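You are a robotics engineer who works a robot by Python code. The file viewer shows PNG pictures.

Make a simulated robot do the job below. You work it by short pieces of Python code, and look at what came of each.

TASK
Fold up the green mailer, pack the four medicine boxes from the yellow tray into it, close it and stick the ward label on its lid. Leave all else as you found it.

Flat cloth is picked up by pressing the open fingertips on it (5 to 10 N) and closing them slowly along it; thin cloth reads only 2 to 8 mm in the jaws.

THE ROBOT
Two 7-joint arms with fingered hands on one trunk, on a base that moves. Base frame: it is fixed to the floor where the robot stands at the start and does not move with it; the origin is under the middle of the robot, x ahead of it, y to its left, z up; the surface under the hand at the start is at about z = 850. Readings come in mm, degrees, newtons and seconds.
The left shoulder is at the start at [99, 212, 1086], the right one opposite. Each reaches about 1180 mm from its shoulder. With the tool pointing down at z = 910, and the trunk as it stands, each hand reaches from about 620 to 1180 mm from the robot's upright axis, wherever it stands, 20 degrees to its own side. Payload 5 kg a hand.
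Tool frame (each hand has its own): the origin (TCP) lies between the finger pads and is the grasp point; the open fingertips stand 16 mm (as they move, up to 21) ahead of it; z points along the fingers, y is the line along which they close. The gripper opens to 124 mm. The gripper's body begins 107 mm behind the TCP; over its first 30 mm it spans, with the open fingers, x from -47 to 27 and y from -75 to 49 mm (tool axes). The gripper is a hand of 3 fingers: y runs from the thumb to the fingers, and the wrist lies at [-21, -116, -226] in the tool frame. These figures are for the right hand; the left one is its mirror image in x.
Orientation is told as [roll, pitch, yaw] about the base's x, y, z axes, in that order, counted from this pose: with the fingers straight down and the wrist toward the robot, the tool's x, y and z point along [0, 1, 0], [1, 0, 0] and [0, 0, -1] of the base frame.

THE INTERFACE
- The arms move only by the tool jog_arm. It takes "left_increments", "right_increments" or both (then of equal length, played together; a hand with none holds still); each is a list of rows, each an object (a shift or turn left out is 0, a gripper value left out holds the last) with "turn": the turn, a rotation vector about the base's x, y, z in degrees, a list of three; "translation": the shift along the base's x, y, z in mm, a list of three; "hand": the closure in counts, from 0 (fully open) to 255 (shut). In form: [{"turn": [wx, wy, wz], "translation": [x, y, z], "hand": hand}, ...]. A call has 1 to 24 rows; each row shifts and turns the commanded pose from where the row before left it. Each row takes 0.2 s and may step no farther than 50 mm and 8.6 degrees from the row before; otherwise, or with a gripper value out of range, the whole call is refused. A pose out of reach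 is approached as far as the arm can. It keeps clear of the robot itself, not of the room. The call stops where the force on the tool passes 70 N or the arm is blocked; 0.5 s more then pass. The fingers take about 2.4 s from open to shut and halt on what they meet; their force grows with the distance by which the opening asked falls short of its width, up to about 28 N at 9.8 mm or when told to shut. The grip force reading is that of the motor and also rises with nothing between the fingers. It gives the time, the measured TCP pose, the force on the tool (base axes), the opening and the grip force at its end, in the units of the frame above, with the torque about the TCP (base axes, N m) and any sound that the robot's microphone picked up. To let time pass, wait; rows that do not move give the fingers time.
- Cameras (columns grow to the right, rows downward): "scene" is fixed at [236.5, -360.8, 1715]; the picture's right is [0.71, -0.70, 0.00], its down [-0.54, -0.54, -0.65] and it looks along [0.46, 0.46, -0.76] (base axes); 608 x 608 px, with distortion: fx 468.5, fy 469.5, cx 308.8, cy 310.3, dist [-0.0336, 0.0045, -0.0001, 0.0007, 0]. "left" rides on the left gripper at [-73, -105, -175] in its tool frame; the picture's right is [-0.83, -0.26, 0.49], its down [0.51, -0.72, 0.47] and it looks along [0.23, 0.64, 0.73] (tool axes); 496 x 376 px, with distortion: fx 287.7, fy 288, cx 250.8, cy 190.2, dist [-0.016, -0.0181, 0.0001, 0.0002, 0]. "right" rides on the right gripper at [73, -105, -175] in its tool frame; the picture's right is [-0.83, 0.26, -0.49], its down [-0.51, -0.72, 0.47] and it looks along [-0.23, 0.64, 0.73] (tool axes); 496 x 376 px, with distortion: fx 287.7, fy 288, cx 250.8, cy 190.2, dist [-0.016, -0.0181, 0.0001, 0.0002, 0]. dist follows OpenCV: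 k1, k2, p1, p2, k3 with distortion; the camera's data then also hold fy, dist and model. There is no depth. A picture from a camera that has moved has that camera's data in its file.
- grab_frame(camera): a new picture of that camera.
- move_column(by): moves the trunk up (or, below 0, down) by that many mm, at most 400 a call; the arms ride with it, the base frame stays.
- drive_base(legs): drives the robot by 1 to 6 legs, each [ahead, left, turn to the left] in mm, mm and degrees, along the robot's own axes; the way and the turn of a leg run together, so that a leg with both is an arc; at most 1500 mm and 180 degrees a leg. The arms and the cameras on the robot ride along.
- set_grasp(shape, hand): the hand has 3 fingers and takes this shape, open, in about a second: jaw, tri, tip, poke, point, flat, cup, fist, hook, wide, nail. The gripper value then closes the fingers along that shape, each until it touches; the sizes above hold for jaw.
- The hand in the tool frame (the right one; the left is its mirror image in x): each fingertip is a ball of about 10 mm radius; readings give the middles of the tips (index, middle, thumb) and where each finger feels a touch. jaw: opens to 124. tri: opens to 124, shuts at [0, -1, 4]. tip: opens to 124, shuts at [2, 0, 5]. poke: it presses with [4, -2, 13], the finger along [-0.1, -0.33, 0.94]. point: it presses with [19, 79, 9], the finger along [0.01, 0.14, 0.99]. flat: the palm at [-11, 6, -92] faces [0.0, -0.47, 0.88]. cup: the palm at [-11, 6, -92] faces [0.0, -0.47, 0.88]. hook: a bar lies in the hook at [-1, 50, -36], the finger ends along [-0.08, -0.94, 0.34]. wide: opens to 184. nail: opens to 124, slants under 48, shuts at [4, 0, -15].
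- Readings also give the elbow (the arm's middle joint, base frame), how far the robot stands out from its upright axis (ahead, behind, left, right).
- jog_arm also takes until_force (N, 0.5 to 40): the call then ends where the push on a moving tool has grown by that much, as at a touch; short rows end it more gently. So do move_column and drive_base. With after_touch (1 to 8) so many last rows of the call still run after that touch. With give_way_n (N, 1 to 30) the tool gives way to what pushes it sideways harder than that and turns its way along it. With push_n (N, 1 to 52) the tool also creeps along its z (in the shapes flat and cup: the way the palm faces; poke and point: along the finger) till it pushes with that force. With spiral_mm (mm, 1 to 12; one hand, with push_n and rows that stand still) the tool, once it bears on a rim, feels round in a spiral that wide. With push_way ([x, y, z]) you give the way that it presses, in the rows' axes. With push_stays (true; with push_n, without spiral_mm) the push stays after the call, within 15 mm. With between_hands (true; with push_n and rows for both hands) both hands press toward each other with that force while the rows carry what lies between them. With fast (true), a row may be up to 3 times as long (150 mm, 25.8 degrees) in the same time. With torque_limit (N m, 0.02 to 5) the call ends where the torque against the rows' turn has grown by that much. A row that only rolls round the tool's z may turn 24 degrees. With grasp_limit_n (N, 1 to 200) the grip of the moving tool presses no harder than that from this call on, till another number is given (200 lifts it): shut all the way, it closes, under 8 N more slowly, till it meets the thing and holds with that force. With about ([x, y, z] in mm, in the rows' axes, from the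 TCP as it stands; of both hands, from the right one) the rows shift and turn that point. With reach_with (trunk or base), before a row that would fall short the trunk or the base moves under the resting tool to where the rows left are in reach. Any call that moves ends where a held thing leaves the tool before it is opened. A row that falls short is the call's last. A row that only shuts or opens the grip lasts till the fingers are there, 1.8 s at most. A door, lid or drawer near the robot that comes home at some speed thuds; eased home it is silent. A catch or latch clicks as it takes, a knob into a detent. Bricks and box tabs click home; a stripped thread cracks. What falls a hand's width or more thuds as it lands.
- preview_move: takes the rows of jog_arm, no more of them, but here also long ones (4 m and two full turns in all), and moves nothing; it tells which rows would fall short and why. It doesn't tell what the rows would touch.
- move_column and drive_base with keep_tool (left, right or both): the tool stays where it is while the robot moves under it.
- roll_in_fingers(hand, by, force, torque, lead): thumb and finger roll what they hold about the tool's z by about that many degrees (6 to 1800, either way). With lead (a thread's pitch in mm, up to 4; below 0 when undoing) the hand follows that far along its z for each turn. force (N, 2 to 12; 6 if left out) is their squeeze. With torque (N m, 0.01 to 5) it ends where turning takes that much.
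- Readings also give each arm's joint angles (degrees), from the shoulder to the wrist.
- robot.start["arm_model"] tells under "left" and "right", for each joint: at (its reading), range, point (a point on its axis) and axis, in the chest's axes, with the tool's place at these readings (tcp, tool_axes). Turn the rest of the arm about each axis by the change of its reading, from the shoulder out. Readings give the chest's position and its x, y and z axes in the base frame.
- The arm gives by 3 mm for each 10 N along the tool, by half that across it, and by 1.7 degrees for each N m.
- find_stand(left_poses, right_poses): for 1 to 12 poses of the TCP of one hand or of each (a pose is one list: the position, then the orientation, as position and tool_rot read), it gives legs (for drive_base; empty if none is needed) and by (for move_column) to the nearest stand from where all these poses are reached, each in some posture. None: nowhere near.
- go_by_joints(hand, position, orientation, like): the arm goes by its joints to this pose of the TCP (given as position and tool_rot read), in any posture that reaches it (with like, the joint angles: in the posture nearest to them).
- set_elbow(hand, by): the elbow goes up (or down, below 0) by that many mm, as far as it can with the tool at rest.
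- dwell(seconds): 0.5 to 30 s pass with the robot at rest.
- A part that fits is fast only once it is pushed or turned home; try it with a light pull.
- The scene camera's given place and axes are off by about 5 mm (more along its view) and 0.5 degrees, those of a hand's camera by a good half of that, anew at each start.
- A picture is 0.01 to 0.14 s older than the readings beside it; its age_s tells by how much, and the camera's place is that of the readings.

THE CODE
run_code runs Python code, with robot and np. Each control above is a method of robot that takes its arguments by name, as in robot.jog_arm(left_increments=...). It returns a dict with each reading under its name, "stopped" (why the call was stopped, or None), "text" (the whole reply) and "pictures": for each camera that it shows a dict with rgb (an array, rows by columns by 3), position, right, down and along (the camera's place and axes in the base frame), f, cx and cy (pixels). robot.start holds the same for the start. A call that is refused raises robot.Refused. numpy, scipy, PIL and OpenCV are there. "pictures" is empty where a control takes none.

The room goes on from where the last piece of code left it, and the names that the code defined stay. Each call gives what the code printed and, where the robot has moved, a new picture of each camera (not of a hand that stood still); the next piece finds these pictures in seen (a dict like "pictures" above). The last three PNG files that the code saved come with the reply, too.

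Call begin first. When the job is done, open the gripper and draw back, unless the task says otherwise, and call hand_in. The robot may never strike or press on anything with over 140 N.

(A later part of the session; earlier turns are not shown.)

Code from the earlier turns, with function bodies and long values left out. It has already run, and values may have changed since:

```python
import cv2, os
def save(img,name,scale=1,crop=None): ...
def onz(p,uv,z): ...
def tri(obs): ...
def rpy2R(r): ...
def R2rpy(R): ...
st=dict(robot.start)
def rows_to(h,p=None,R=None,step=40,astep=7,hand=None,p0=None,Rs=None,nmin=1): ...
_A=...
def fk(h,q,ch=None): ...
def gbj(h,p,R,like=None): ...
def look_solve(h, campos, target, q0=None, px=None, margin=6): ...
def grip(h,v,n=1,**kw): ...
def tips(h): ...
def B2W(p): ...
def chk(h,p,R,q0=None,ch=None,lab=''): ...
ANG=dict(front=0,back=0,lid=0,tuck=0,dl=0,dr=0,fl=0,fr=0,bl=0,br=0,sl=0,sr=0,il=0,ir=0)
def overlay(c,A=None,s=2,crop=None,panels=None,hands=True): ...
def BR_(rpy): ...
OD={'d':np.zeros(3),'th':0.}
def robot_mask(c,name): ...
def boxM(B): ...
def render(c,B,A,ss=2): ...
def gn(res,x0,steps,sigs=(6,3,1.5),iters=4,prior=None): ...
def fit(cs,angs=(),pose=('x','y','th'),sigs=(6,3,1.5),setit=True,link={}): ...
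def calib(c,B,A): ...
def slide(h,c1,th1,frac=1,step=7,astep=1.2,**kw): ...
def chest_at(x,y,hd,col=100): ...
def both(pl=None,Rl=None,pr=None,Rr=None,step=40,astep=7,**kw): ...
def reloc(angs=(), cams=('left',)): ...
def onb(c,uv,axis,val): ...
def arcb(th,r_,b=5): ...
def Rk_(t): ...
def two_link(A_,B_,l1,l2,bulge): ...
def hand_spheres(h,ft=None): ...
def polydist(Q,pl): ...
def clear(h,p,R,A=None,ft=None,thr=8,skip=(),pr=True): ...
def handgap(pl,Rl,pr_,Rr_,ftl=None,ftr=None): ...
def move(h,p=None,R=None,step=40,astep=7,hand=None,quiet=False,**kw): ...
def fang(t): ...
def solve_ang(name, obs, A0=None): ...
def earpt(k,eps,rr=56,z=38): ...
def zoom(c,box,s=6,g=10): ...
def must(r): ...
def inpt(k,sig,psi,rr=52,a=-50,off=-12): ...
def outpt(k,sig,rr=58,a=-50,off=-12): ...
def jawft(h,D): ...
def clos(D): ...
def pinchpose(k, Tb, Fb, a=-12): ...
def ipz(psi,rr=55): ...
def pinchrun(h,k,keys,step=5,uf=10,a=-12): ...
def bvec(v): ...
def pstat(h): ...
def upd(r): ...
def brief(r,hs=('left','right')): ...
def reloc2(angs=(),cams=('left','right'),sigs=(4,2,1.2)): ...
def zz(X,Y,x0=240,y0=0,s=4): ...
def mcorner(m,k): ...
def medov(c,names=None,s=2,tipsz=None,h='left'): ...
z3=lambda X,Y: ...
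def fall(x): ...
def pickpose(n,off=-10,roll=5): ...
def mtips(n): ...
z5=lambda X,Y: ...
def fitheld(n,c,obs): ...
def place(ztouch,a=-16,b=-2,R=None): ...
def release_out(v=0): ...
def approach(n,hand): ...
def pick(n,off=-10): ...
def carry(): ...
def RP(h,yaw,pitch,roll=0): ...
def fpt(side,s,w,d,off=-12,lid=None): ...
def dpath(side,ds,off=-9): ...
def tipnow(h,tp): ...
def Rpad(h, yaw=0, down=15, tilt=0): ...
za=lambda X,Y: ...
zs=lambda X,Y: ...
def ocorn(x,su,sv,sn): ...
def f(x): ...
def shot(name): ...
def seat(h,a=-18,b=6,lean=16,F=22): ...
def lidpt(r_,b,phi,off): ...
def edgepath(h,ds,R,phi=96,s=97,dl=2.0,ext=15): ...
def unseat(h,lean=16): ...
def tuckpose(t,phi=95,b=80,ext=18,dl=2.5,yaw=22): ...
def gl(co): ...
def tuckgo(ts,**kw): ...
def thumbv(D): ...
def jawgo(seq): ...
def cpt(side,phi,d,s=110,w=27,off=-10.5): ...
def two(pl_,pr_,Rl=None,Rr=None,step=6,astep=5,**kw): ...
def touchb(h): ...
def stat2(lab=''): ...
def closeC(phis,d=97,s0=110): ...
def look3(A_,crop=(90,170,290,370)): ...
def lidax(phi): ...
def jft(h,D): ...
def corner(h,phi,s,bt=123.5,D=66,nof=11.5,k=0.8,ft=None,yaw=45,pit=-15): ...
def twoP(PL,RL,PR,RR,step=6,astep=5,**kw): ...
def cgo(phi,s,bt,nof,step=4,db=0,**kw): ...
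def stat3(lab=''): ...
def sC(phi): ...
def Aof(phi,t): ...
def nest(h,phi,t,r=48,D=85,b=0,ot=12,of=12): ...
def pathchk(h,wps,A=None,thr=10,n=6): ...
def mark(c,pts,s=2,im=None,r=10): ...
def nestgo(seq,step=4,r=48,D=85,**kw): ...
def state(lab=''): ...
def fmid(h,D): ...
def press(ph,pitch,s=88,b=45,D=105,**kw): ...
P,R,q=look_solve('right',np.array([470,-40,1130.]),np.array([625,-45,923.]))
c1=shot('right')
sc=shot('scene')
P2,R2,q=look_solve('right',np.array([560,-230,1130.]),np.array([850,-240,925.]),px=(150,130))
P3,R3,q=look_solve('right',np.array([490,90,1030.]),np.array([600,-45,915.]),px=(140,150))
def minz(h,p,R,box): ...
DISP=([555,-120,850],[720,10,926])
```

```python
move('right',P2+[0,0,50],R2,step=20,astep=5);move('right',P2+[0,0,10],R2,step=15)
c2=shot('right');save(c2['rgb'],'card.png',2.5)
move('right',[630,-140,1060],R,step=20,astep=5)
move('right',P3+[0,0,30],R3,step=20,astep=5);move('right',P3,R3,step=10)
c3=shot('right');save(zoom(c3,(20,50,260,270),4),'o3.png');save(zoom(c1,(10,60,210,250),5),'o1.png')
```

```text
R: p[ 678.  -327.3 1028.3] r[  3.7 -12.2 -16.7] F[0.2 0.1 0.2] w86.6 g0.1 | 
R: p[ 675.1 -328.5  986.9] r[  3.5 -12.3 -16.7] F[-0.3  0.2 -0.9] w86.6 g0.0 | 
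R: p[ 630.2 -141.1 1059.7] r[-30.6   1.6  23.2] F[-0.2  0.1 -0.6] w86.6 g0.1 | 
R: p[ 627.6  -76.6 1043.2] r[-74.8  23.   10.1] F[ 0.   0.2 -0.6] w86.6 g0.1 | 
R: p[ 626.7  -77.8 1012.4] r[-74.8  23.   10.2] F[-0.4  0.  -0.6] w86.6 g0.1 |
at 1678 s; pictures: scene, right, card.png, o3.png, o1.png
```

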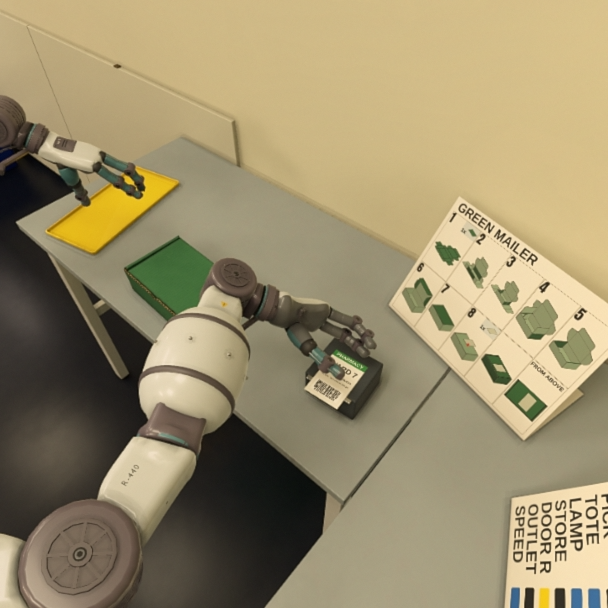

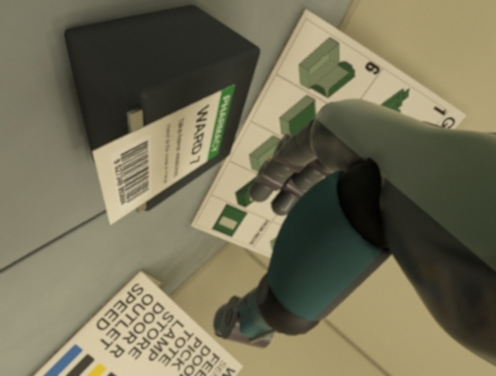

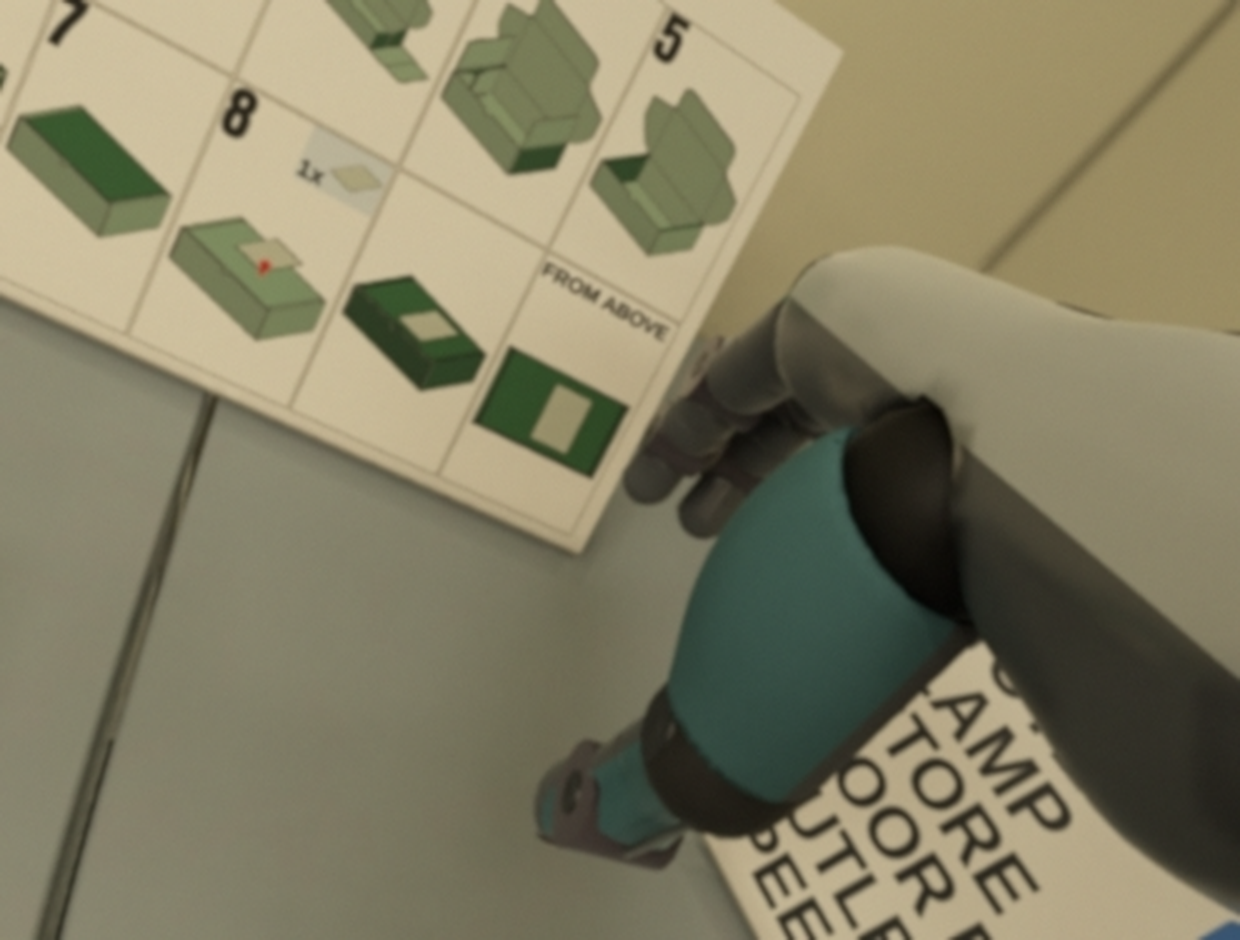

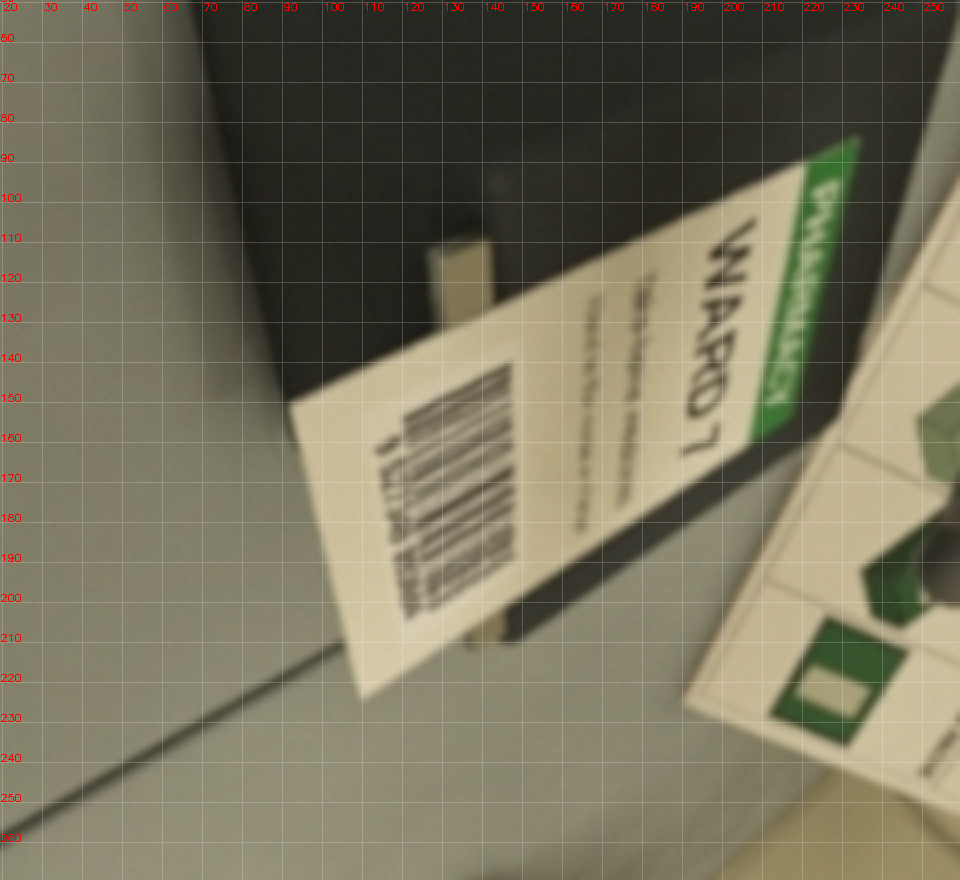

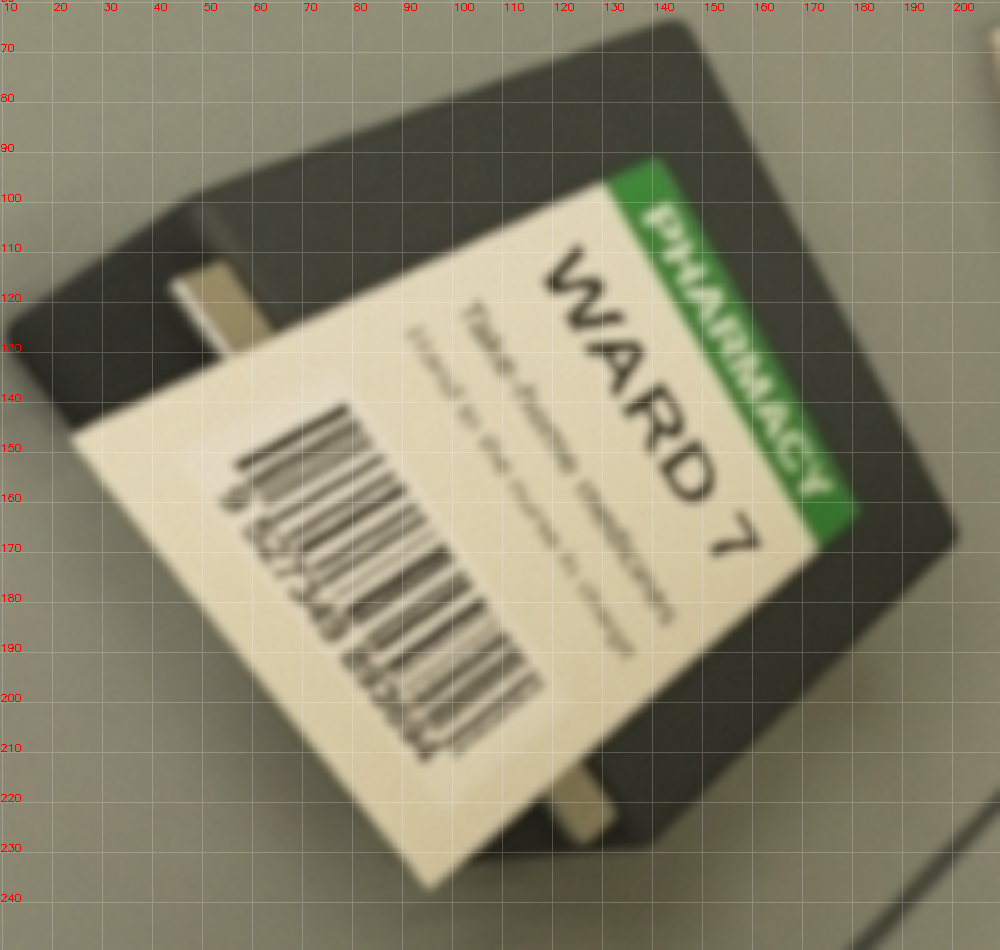

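```python
LP={}
for nm,u1,u3 in (('FL',(23.5,147),(91.5,150)),('FR',(95.5,238),(110,224.5)),('BL',(141.5,90.7),(234.7,83)),('BR',(181.5,161.7),(217.5,153.5)),('barL_front',(43.5,116),(127,112)),('barL_back',(54.5,111.5),(141.5,109)),('barR_front',(126,229),(138,212.5))):
    X,e=tri([(c1,u1),(c3,u3)]);LP[nm]=X;print(nm,X.round(1),np.round(e,1))
print(np.linalg.norm(LP['FL']-LP['FR']),np.linalg.norm(LP['BL']-LP['BR']),np.linalg.norm(LP['FL']-LP['BL']),np.linalg.norm(LP['FR']-LP['BR']))
v=(LP['BL']+LP['BR']-LP['FL']-LP['FR'])/2;print('yaw',np.degrees(np.arctan2(v[1],v[0])));v=LP['FL']-LP['FR'];print(np.degrees(np.arctan2(-v[0],v[1])))
save(zoom(c2,(180,125,265,200),11,5),'card.png')
save(zoom(c2,(130,100,205,165),12,5),'card2.png')
```

```text
FL [559.9 -23.5 922.8] [0.5 0.5]
FR [573.2 -99.8 923.6] [0.2 0.2]
BL [675.   -2.8 922.7] [0.3 0.3]
BR [687.  -78.7 923.9] [0.3 0.3]
barL_front [582.1  -7.1 920.5] [0.7 0.7]
barL_back [589.9  -6.  922.3] [0.5 0.5]
barR_front [ 599.7 -107.3  922. ] [0.1 0.1]
77.43446030873208 76.8393707196878 116.93348048486324 115.70141669272486
yaw 10.33668070156432
9.869421940683358
at 1678 s; pictures: card.png, card2.png
```

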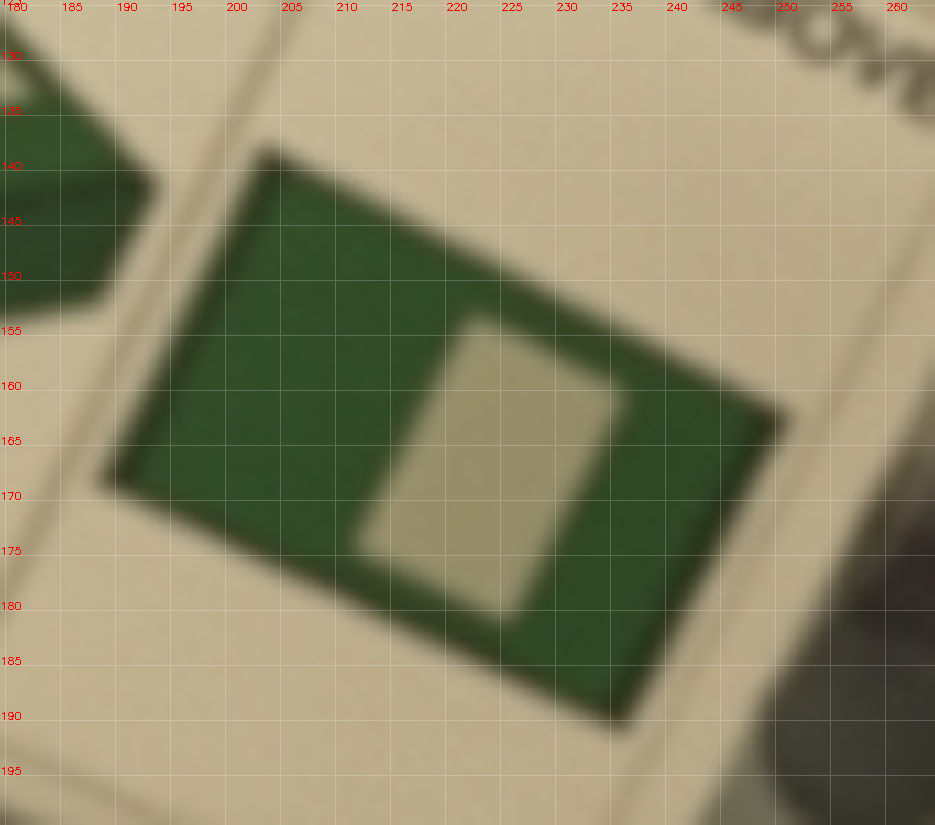

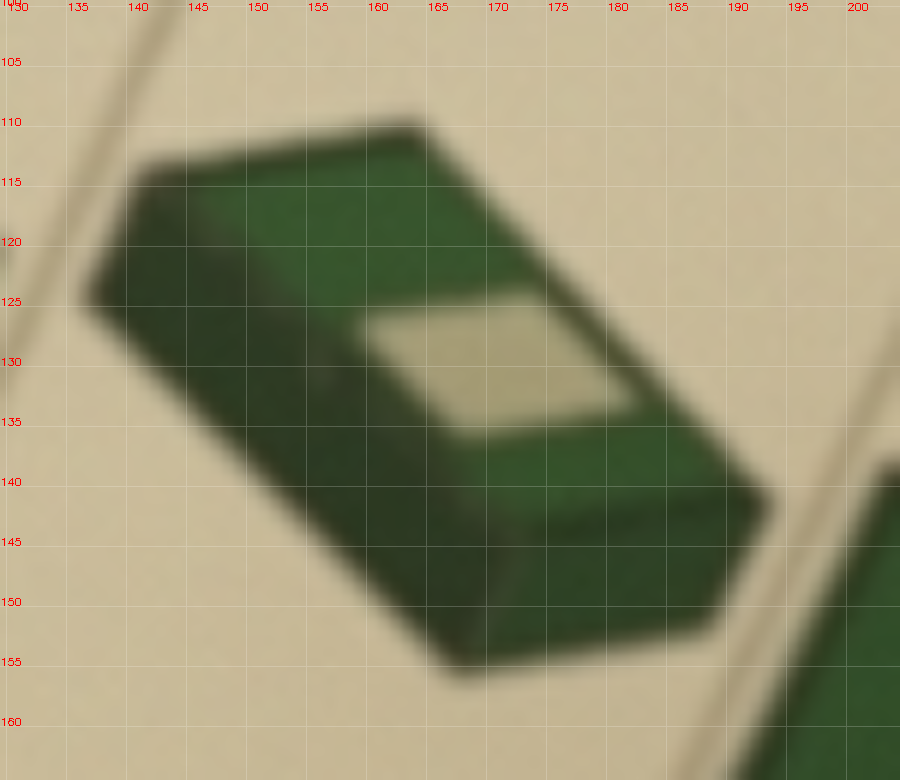

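```python
Hc=cv2.getPerspectiveTransform(np.float32([(203,137.5),(251.5,162),(236.3,191.7),(188.3,168.7)]),np.float32([(80.5,127),(80.5,-127),(-80.5,-127),(-80.5,127)]))
lc=cv2.perspectiveTransform(np.float32([[(222.5,152.7),(236.7,159.8),(226,181.7),(211.5,174.7)]]),Hc)[0];print(lc.round(1),lc.mean(0))
LF=(LP['FL']+LP['FR'])/2;LF[2]=923.2;lyaw=10.1;lu=np.array([np.cos(np.radians(lyaw)),np.sin(np.radians(lyaw)),0])
pv=np.array([-2,0,4.5])
print(st['right_joint angles'],_A['right'][5].T)
for pitch in (-85,-75,-65):
    Rg=rpy2R([0,pitch,lyaw]);Pg=LF+12*lu-Rg@pv
    Rp=BR_([0,pitch,0]);Pp=B2W([-46,-22,80+104*np.cos(np.radians(pitch))])-Rp@pv
    print(pitch,clear('right',Pg,Rg,ft=jft('right',50),thr=40,pr=False))
    for q0 in ([50,40,-20,90,60,-40,0],[50,40,-20,90,0,40,0],[50,30,0,90,-60,40,60],[50,40,-20,90,150,-40,-150],[50,50,-40,90,-30,40,0]):
        q=chk('right',Pg,Rg,q0);chk('right',Pp,Rp,q,lab='   ->')
```

```text
[[ 58.3  16. ]
 [ 58.4 -58.9]
 [-58.3 -60.1]
 [-58.2  17. ]] [  0.  -21.5]
[97.6, 39.2, -77.1, 74.8, 12.0, -84.3, -11.4] [[ -66.  -23. -147.    2. -164. -115. -172.]
 [ 170.  147.  147.  144.  164.  115.  172.]]
-85 {'table:thumbT': 18, 'table:thumb': 13}
 right [573.6 -58.3 923.6] [  0.  -85.   10.1] q [ 43.  40. -22.  73.  39.  41.   5.] err 0.0 0.0 elb [ -86. -145.  920.] wr [ 346. -120.  828.]
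   -> right [511.9 368.3 939.5] [ -0.  -85.    2.2] q [ 36.   1. -23.  91.  46.  30. -49.] err 0.0 0.0 elb [-124.  156.  801.] wr [278. 338. 844.]
 right [573.6 -58.3 923.6] [  0.  -85.   10.1] q [41. 33. -9. 73. 20. 37. 17.] err 0.0 0.0 elb [ -93. -102.  885.] wr [ 346. -120.  828.]
   -> right [511.9 368.3 939.5] [ -0.  -85.    2.2] q [ 32. -12.  -8.  91.   6.  24. -19.] err 0.0 0.0 elb [-155.  255.  806.] wr [278. 338. 844.]
 right [573.6 -58.3 923.6] [  0.  -85.   10.1] q [ 44.  11.  23.  73. -42.  42.  55.] err 0.0 0.0 elb [-61.  53. 832.] wr [ 346. -121.  828.]
   -> right [511.9 368.3 939.5] [ -0.  -85.    2.2] q [ 32. -19.  -1.  91. -18.  24.  -1.] err 0.0 0.0 elb [-163.  307.  820.] wr [278. 338. 844.]
 right [573.6 -58.3 923.6] [  0.  -85.   10.1] q [  41.   19.   11.   73.  160.  -37. -138.] err 0.0 0.0 elb [-82.  -8. 842.] wr [ 346. -121.  828.]
   -> right [511.9 368.3 939.5] [ -0.  -85.    2.2] q [  32.  -19.    1.   92.  150.  -24. -168.] err 2.3 3.2 elb [-163.  306.  819.] wr [279. 322. 847.]
 right [573.6 -58.3 923.6] [  0.  -85.   10.1] q [40. 30. -4. 73. 11. 36. 23.] err 0.0 0.0 elb [-93. -81. 872.] wr [ 346. -120.  828.]
   -> right [511.9 368.3 939.5] [ -0.  -85.    2.2] q [ 32. -15.  -5.  91.  -4.  24. -12.] err 0.0 0.0 elb [-159.  276.  810.] wr [278. 338. 844.]
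-75 {'table:thumbT': 31, 'table:thumb': 26}
 right [573.8 -58.3 924.4] [  0.  -75.   10.1] q [ 41.  43. -20.  80.  44.  27.   2.] err 0.0 0.0 elb [-103. -167.  932.] wr [ 334. -123.  871.]
   -> right [512.  368.4 958.1] [  0.  -75.    2.2] q [ 32. -11. -11.  99.  53.  10. -65.] err 0.1 0.0 elb [-157.  247.  804.] wr [265. 338. 904.]
 right [573.8 -58.3 924.4] [  0.  -75.   10.1] q [39. 36. -9. 80. 21. 23. 18.] err 0.0 0.0 elb [-109. -126.  896.] wr [ 334. -123.  871.]
   -> right [512.  368.4 958.1] [  0.  -75.    2.2] q [ 31. -18.  -5.  99.  -4.   6. -14.] err 0.0 0.0 elb [-167.  298.  816.] wr [265. 338. 905.]
 right [573.8 -58.3 924.4] [  0.  -75.   10.1] q [ 40.  17.  16.  80. -48.  28.  67.] err 0.0 0.0 elb [-89.   6. 834.] wr [ 334. -123.  871.]
   -> right [512.  368.4 958.1] [  0.  -75.    2.2] q [ 36.   1. -22.  99. -98. -22.  96.] err 0.0 0.0 elb [-125.  156.  800.] wr [265. 338. 905.]
 right [573.8 -58.3 924.4] [  0.  -75.   10.1] q [  38.   26.    5.   80.  160.  -22. -132.] err 0.0 0.0 elb [-104.  -58.  855.] wr [ 334. -123.  871.]
   -> right [512.  368.4 958.1] [  0.  -75.    2.2] q [ 38.   7. -28.  99.  88.  28. -86.] err 0.0 0.0 elb [-105.  115.  807.] wr [265. 338. 905.]
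 right [573.8 -58.3 924.4] [  0.  -75.   10.1] q [38. 33. -5. 80.  8. 22. 27.] err 0.0 0.0 elb [-109. -105.  881.] wr [ 334. -123.  871.]
   -> right [512.  368.4 958.1] [  0.  -75.    2.2] q [ 31. -19.  -4.  99. -16.   6.  -3.] err 0.0 0.0 elb [-168.  307.  819.] wr [265. 338. 905.]
-65 {'table:thumbT': 39, 'table:thumb': 39}
 right [574.  -58.3 925.1] [ -0.  -65.   10.1] q [ 40.  45. -17.  85.  49.  12.  -2.] err 0.0 0.0 elb [-110. -179.  941.] wr [ 328. -124.  915.]
   -> right [512.3 368.4 975.9] [ -0.  -65.    2.2] q [ 32. -19.  -6. 105. -19. -11.  -1.] err 0.0 0.0 elb [-158.  310.  822.] wr [260. 337. 966.]
 right [574.  -58.3 925.1] [ -0.  -65.   10.1] q [ 39.  40. -11.  85.  21.   9.  21.] err 0.0 0.0 elb [-114. -153.  916.] wr [ 328. -124.  915.]
   -> right [512.3 368.4 975.9] [ -0.  -65.    2.2] q [ 32. -19.  -6. 105. -19. -11.  -1.] err 0.0 0.0 elb [-158.  310.  822.] wr [260. 337. 966.]
 right [574.  -58.3 925.1] [ -0.  -65.   10.1] q [ 38.  30.   2.  85. -49.  12.  81.] err 0.0 0.0 elb [-111.  -90.  871.] wr [ 328. -124.  915.]
   -> right [512.3 368.4 975.9] [ -0.  -65.    2.2] q [ 38.   1. -23. 105. -57. -27.  55.] err 0.0 0.0 elb [-110.  154.  805.] wr [260. 337. 966.]
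 right [574.  -58.3 925.1] [ -0.  -65.   10.1] q [  38.   35.   -4.   85.  160.   -9. -123.] err 0.0 0.0 elb [-114. -122.  891.] wr [ 328. -124.  915.]
   -> right [512.3 368.4 975.9] [ -0.  -65.    2.2] q [  35.   -6.  -16.  105.  129.   20. -137.] err 0.0 0.0 elb [-133.  213.  803.] wr [260. 337. 966.]
 right [574.  -58.3 925.1] [ -0.  -65.   10.1] q [38. 39. -8. 85.  7.  9. 34.] err 0.0 0.0 elb [-114. -142.  906.] wr [ 328. -124.  915.]
   -> right [512.3 368.4 975.9] [ -0.  -65.    2.2] q [ 33. -16.  -8. 105. -31. -13.  14.] err 0.0 0.0 elb [-153.  287.  815.] wr [260. 337. 966.]
at 1678 s; pictures: none, as the robot has not moved
```

```python
print(st['trunk travel left (down, up)'])
move('right',[590,-50,1080],R,step=20,astep=5)
move('right',[450,-50,1060],rpy2R([0,-25,10]),step=20,astep=5,hand=clos(55))
print(st['right_joint angles'])
Rg=rpy2R([0,-80,lyaw]);Pg=LF+12*lu-Rg@pv
Pa=Pg-120*lu+[0,0,60]
qa=chk('right',Pa,Rg,[40,30,-4,76,11,30,23]);qg=chk('right',Pg,Rg,qa);chk('right',Pg-60*lu,Rg,qa)
```

```text
[-456.0, 107.0]
R: p[ 589.5  -49.1 1079.8] r[-30.8   2.1  22.4] F[-0.4 -1.2  0.1] w86.6 g0.1 | 
R: p[ 450.2  -50.  1062.2] r[  0.  -25.1  10. ] F[ 0.9 -0.7 -0.3] w34.0 g0.1 | 
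[67.0, 79.1, -42.2, 113.4, 49.5, -37.9, 38.1]
 right [455.5 -79.4 984. ] [ -0.  -80.   10.1] q [22. 36.  7. 99. 14. 20. 25.] err 0.0 0.0 elb [-221. -133.  874.] wr [ 221. -143.  909.]
 right [573.7 -58.3 924. ] [ -0.  -80.   10.1] q [39. 31. -4. 77.  9. 28. 25.] err 0.0 0.0 elb [-102.  -93.  873.] wr [ 339. -122.  849.]
 right [514.6 -68.9 924. ] [ -0.  -80.   10.1] q [31. 33.  0. 85. 11. 27. 24.] err 0.0 0.0 elb [-162. -108.  865.] wr [ 280. -132.  849.]
at 1683 s; pictures: scene, right
```

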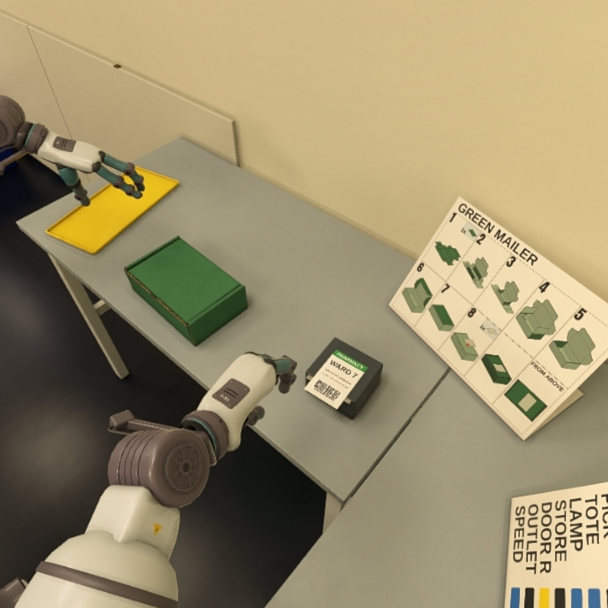

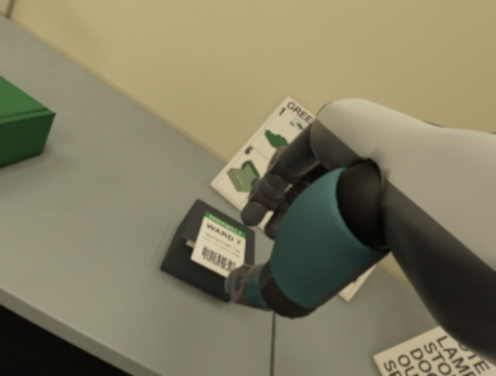

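```python
r=gbj('right',Pa+[0,0,20],Rg,like=qa);print(st['right_joint angles'],st['right_elbow'],r['text'][-300:])
```

```text
Traceback (most recent call last):
  File "code216", line 2, in <module>
    r=gbj('right',Pa+[0,0,20],Rg,like=qa);print(st['right_joint angles'],st['right_elbow'],r['text'][-300:])
  File "code12", line 5, in gbj
    r=upd(robot.go_by_joints(hand=h,position=[float(x) for x in p],orientation=[float(x) for x in rp],**kw));brief(r,(h,));return r
          ~~~~~~~~~~~~~~~~~~^^^^^^^^^^^^^^^^^^^^^^^^^^^^^^^^^^^^^^^^^^^^^^^^^^^^^^^^^^^^^^^^^^^^^^^^^^^^^^^
Refused: it found no way there; nothing moved
at 1683 s; pictures: scene
```

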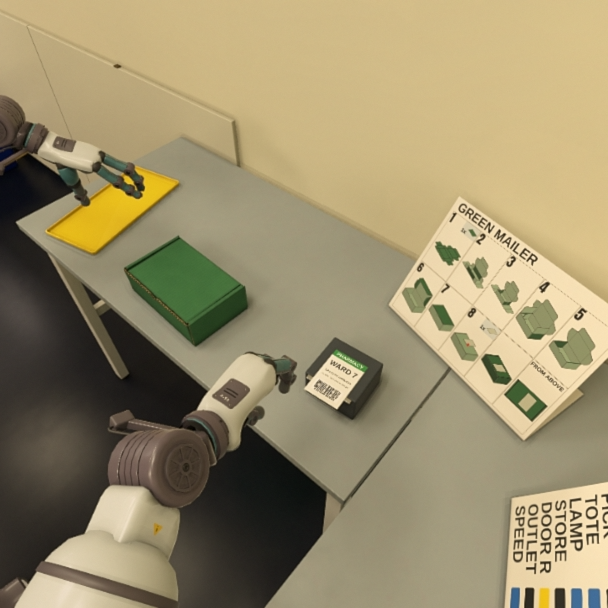

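```python
print(robot.preview_move(right_increments=rows_to('right',Pa+[30,40,40],Rg,40,7))['text'][:500])
for tgt in ([480,0,1060],[500,20,1080],[450,-20,1080]):
    q=chk('right',tgt,Rg,qa)
    try:
        r=gbj('right',tgt,Rg,like=q);print(st['right_joint angles'],st['right_elbow']);break
    except robot.Refused as e: print(e)
```

```text
every row is in reach
right fingertips at the last pose, as now bent (base frame): [[493.0, -30.0, 1047.0], [498.0, -53.0, 1047.0], [485.0, -40.0, 994.0]]
 right [ 480    0 1060] [ -0.  -80.   10.1] q [ 29.  31.   5. 108.  12.   7.  22.] err 0.0 0.0 elb [-177.  -99.  856.] wr [245. -63. 985.]
it found no way there; nothing moved
 right [ 500   20 1080] [ -0.  -80.   10.1] q [ 33.  30.   3. 107.  11.   3.  22.] err 0.0 0.0 elb [-149.  -87.  855.] wr [ 265.  -43. 1005.]
it found no way there; nothing moved
 right [ 450  -20 1080] [ -0.  -80.   10.1] q [ 25.  34.   8. 112.  13.   5.  24.] err 0.0 0.0 elb [-204. -119.  866.] wr [ 215.  -83. 1005.]
it found no way there; nothing moved
at 1683 s; pictures: scene
```

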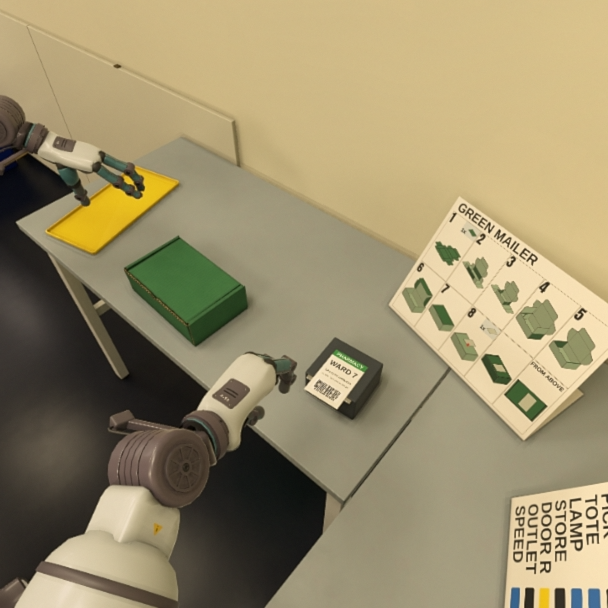

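```python
q0=np.array(st['right_joint angles']);q1=chk('right',[480,0,1060],Rg,qa)
for u in np.linspace(0,1,6):
    P_,R_,J=fk('right',q0+(q1-q0)*u);print(round(u,1),P_.round(),R2rpy(R_).round(),J[3].round(),J[5].round())
print(st['right_elbow'],st['stands out'],st['chest position'],st['chest axes'])
```

```text
right [ 480    0 1060] [ -0.  -80.   10.1] q [ 29.  31.   5. 108.  12.   7.  22.] err 0.0 0.0 elb [-177.  -99.  856.] wr [245. -63. 985.]
0.0 [ 450.  -52. 1061.] [  0. -25.  10.] [-135. -314. 1194.] [ 256. -108. 1216.]
0.2 [ 490.   22. 1079.] [  1. -38.  18.] [-103. -289. 1125.] [ 278.  -71. 1186.]
0.4 [ 510.   66. 1097.] [  1. -51.  21.] [ -91. -254. 1050.] [ 289.  -48. 1150.]
0.6 [ 515.   75. 1105.] [  1. -63.  21.] [-100. -210.  977.] [ 288.  -40. 1106.]
0.8 [ 506.   49. 1095.] [  1. -73.  17.] [-130. -158.  911.] [ 275.  -47. 1051.]
1.0 [ 480.   -0. 1060.] [ -0. -80.  10.] [-177.  -99.  856.] [245. -63. 985.]
[-134.7, -311.4, 1197.0] [941.0, 260.0, 660.0, 763.0] [-271.4, 359.0, 1270.3] [[0.9047, 0.0297, -0.4251], [-0.0328, 0.9995, 0.0001], [0.4248, 0.0139, 0.9052]]
at 1683 s; pictures: none, as the robot has not moved
```

```python
for q0 in ([55,55,-35,90,60,40,-20],[70,65,-55,90,80,55,-30]):
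    q=chk('right',Pg,Rg,q0);q2=chk('right',[470,-50,1010],Rg,q0)
try:
    r=gbj('right',[470,-50,1010],Rg,like=q2);print(st['right_joint angles'],st['right_elbow'])
except robot.Refused as e: print(e)
```

```text
right [573.7 -58.3 924. ] [ -0.  -80.   10.1] q [ 50.  51. -40.  77.  63.  42.  -7.] err 0.0 0.0 elb [ -76. -202.  981.] wr [ 339. -122.  849.]
 right [ 470  -50 1010] [ -0.  -80.   10.1] q [ 35.  64. -31. 102.  82.  42. -23.] err 0.0 0.0 elb [-163. -272. 1045.] wr [ 235. -113.  935.]
 right [573.7 -58.3 924. ] [ -0.  -80.   10.1] q [ 63.  57. -64.  77.  79.  52. -12.] err 0.0 0.0 elb [ -44. -229. 1044.] wr [ 339. -122.  849.]
 right [ 470  -50 1010] [ -0.  -80.   10.1] q [ 57.  72. -62. 102.  92.  54. -24.] err 0.0 0.0 elb [-123. -294. 1122.] wr [ 235. -113.  935.]
it found no way there; nothing moved
at 1683 s; pictures: scene
```

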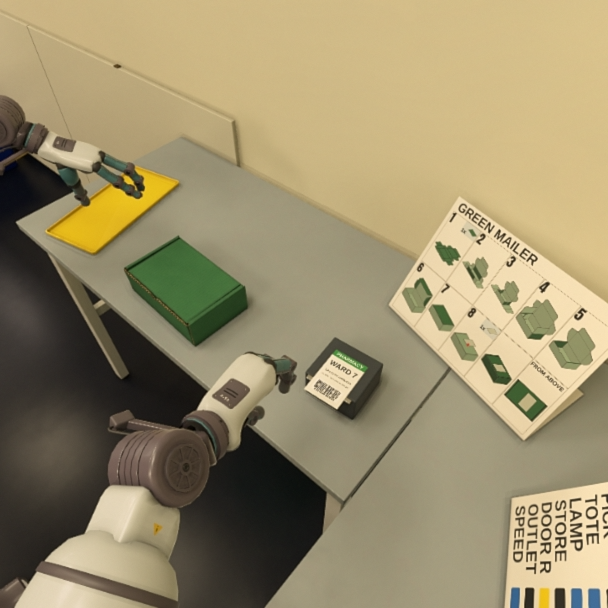

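```python
q0=np.array(st['right_joint angles']);q1=np.array([57,72,-62,102,92,54,-24.])
for u in np.linspace(0,1,6):
    P_,R_,J=fk('right',q0+(q1-q0)*u);print(round(u,1),P_.round(),R2rpy(R_).round(),J[3].round(),J[5].round())
for u in (0.2,0.65):
    q=q0+(q1-q0)*u;P_,R_,J=fk('right',q)
    try:
        r=gbj('right',P_,R_,like=q);print(u,q.round(),st['right_joint angles'],st['right_elbow'])
    except robot.Refused as e: print(u,e)
```

```text
0.0 [ 450.  -52. 1061.] [  0. -25.  10.] [-135. -314. 1194.] [ 256. -108. 1216.]
0.2 [ 455.    3. 1034.] [  3. -33.  21.] [-131. -310. 1180.] [ 264. -109. 1159.]
0.4 [ 459.   35. 1024.] [  5. -45.  27.] [-127. -306. 1165.] [ 265. -110. 1101.]
0.6 [ 465.   39. 1022.] [  5. -58.  26.] [-125. -302. 1150.] [ 260. -110. 1044.]
0.8 [ 470.   12. 1017.] [  5. -70.  20.] [-124. -298. 1135.] [ 248. -109.  986.]
1.0 [ 467.  -43. 1001.] [  6. -79.   5.] [-124. -293. 1119.] [ 231. -108.  930.]
R: p[ 455.1    3.2 1035. ] r[  3.4 -32.9  21.4] F[0.4 0.3 0.5] w34.0 g0.1 | 
0.2 [ 65.  78. -46. 111.  58. -20.  26.] [64.1, 77.6, -45.1, 111.1, 58.2, -19.6, 25.1] [-129.7, -307.1, 1177.6]
R: p[ 467.    36.3 1021.4] r[  5.2 -61.   25.3] F[-0.6  0.2 -0.3] w34.0 g0.1 | 
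0.65 [ 60.  74. -55. 106.  77.  22.  -2.] [57.7, 73.8, -51.9, 105.6, 74.7, 21.3, -0.5] [-127.3, -300.1, 1139.8]
at 1686 s; pictures: scene, right
```

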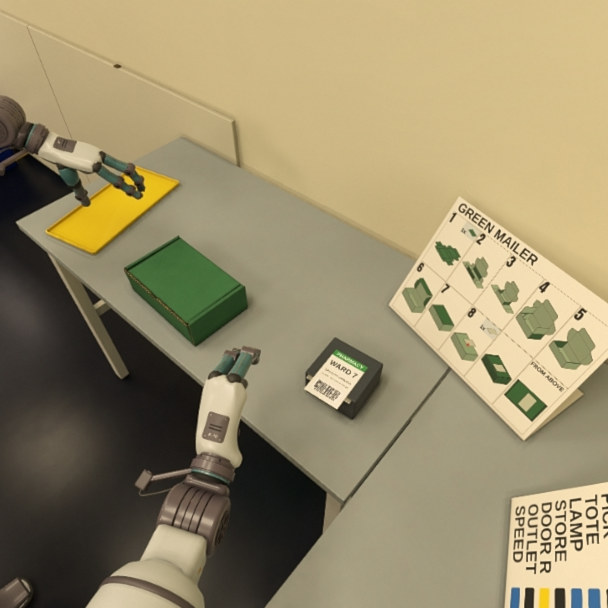

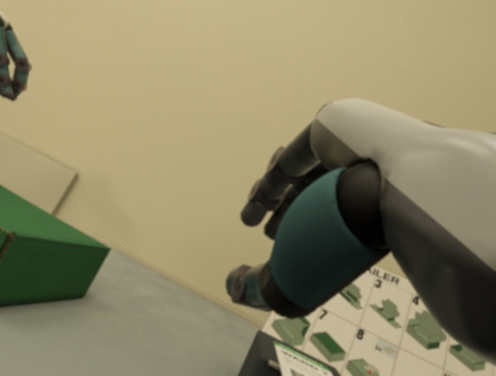

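```python
move('right',[470,-50,1010],Rg,step=15,astep=4);print(st['right_joint angles'],st['right_elbow'])
move('right',Pg-70*lu+[0,0,30],Rg,step=12,until_force=8);print(st['right_joint angles'],st['right_elbow'])
move('right',Pg-40*lu,Rg,step=8,until_force=8);print(st['right_joint angles'],st['right_elbow'])
print(tips('right').round(1))
c4=shot('right');sc=shot('scene')
im=mark(c4,list(LP.values()),2,r=1.5);save(mark(c4,tips('right'),2,im),'or.png');save(zoom(sc,(250,320,400,450),6),'os.png')
```

```text
R: p[ 469.1  -51.7 1008.7] r[ -0.3 -79.6  10.2] F[ 0.2 -0.7  0.9] w34.0 g0.0 | 
[45.4, 69.5, -46.5, 101.4, 87.9, 49.2, -24.3] [-142.9, -287.2, 1094.3]
R: p[505.7 -69.5 955.8] r[  1.4 -80.    8.6] F[ 0.2  1.2 -0.3] w34.0 g0.0 | 
[48.0, 63.1, -48.4, 89.7, 78.9, 49.5, -15.8] [-114.1, -259.3, 1053.5]
R: p[533.6 -66.2 923.6] r[ -0.8 -80.2  11.3] F[ 0.3 -0.5  0. ] w34.0 g0.2 | 
[51.1, 57.9, -50.2, 81.7, 73.0, 49.7, -11.1] [-90.8, -236.8, 1025.0]
[[541.6 -57.  948.8]
 [545.9 -79.4 949.9]
 [533.1 -66.4 894.9]]
at 1693 s; pictures: scene, right, or.png, os.png
```

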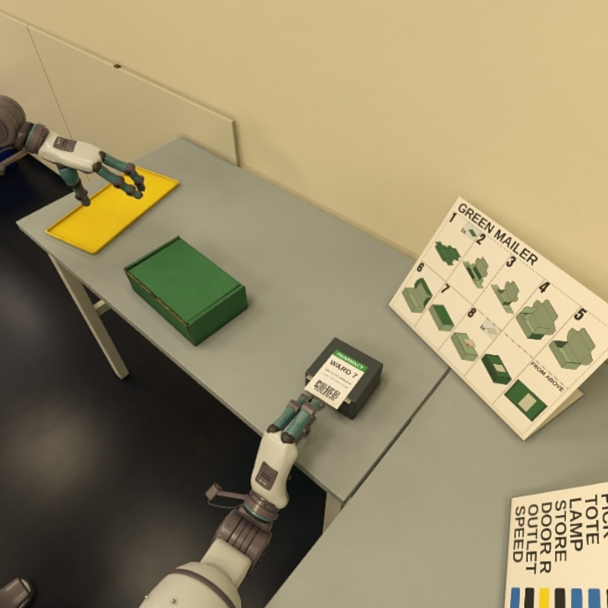

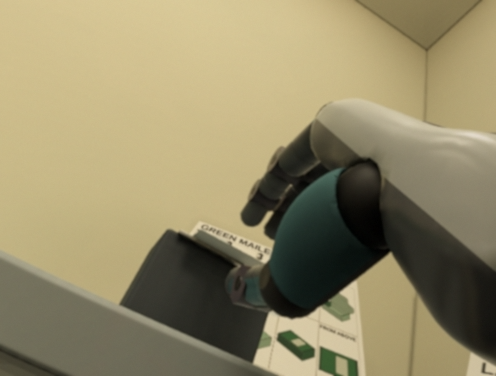

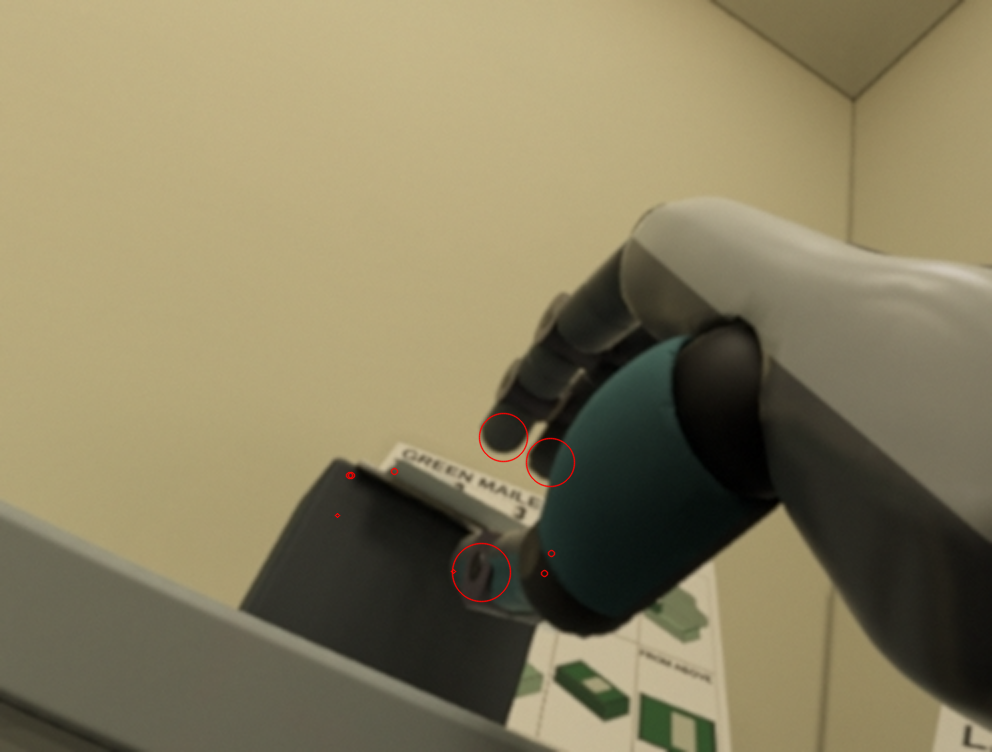

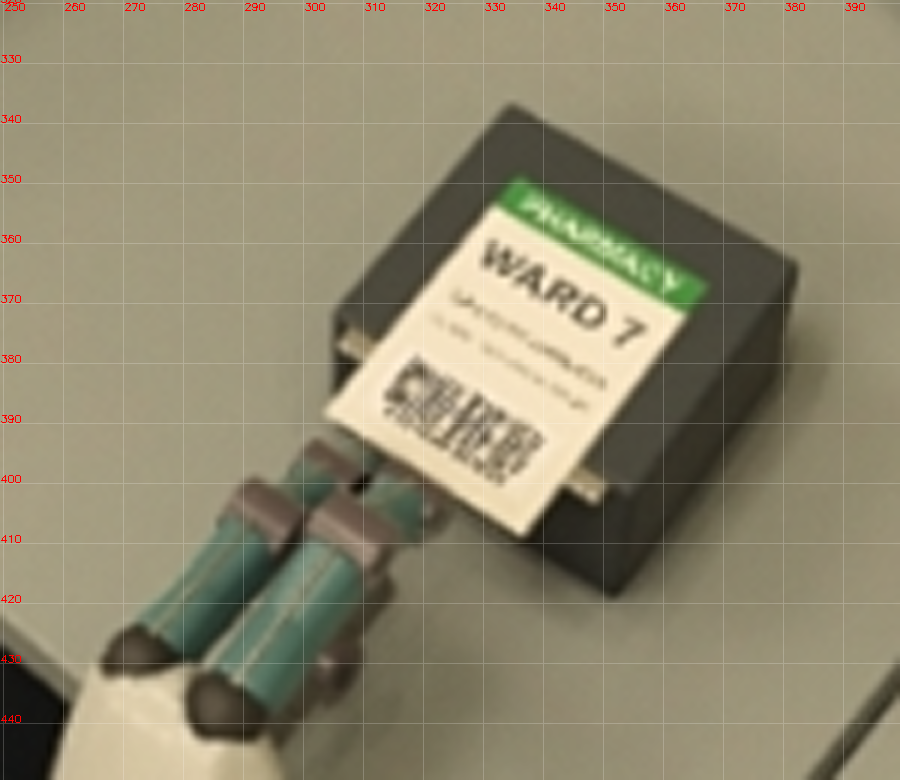

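```python
Pg2=Pg+[0,0,1.8]
move('right',Pg2,Rg,step=4,until_force=3)
grip('right',clos(34),2);print(tips('right').round(1),st.get('right_touch'))
c4=shot('right');sc=shot('scene')
im=mark(c4,list(LP.values()),4,r=1.5);save(mark(c4,tips('right'),4,im)[650:1350,600:1400],'or.png');save(zoom(sc,(250,320,400,450),6),'os.png')
```

```text
R: p[573.2 -59.4 924.4] r[ -2.2 -79.9  12.2] F[ 0.6  0.3 -0.3] w34.0 g0.1 | 
[[577.3 -50.1 937.9]
 [583.3 -74.  938.9]
 [573.7 -59.9 910. ]] None
at 1697 s; pictures: scene, right, or.png, os.png
```

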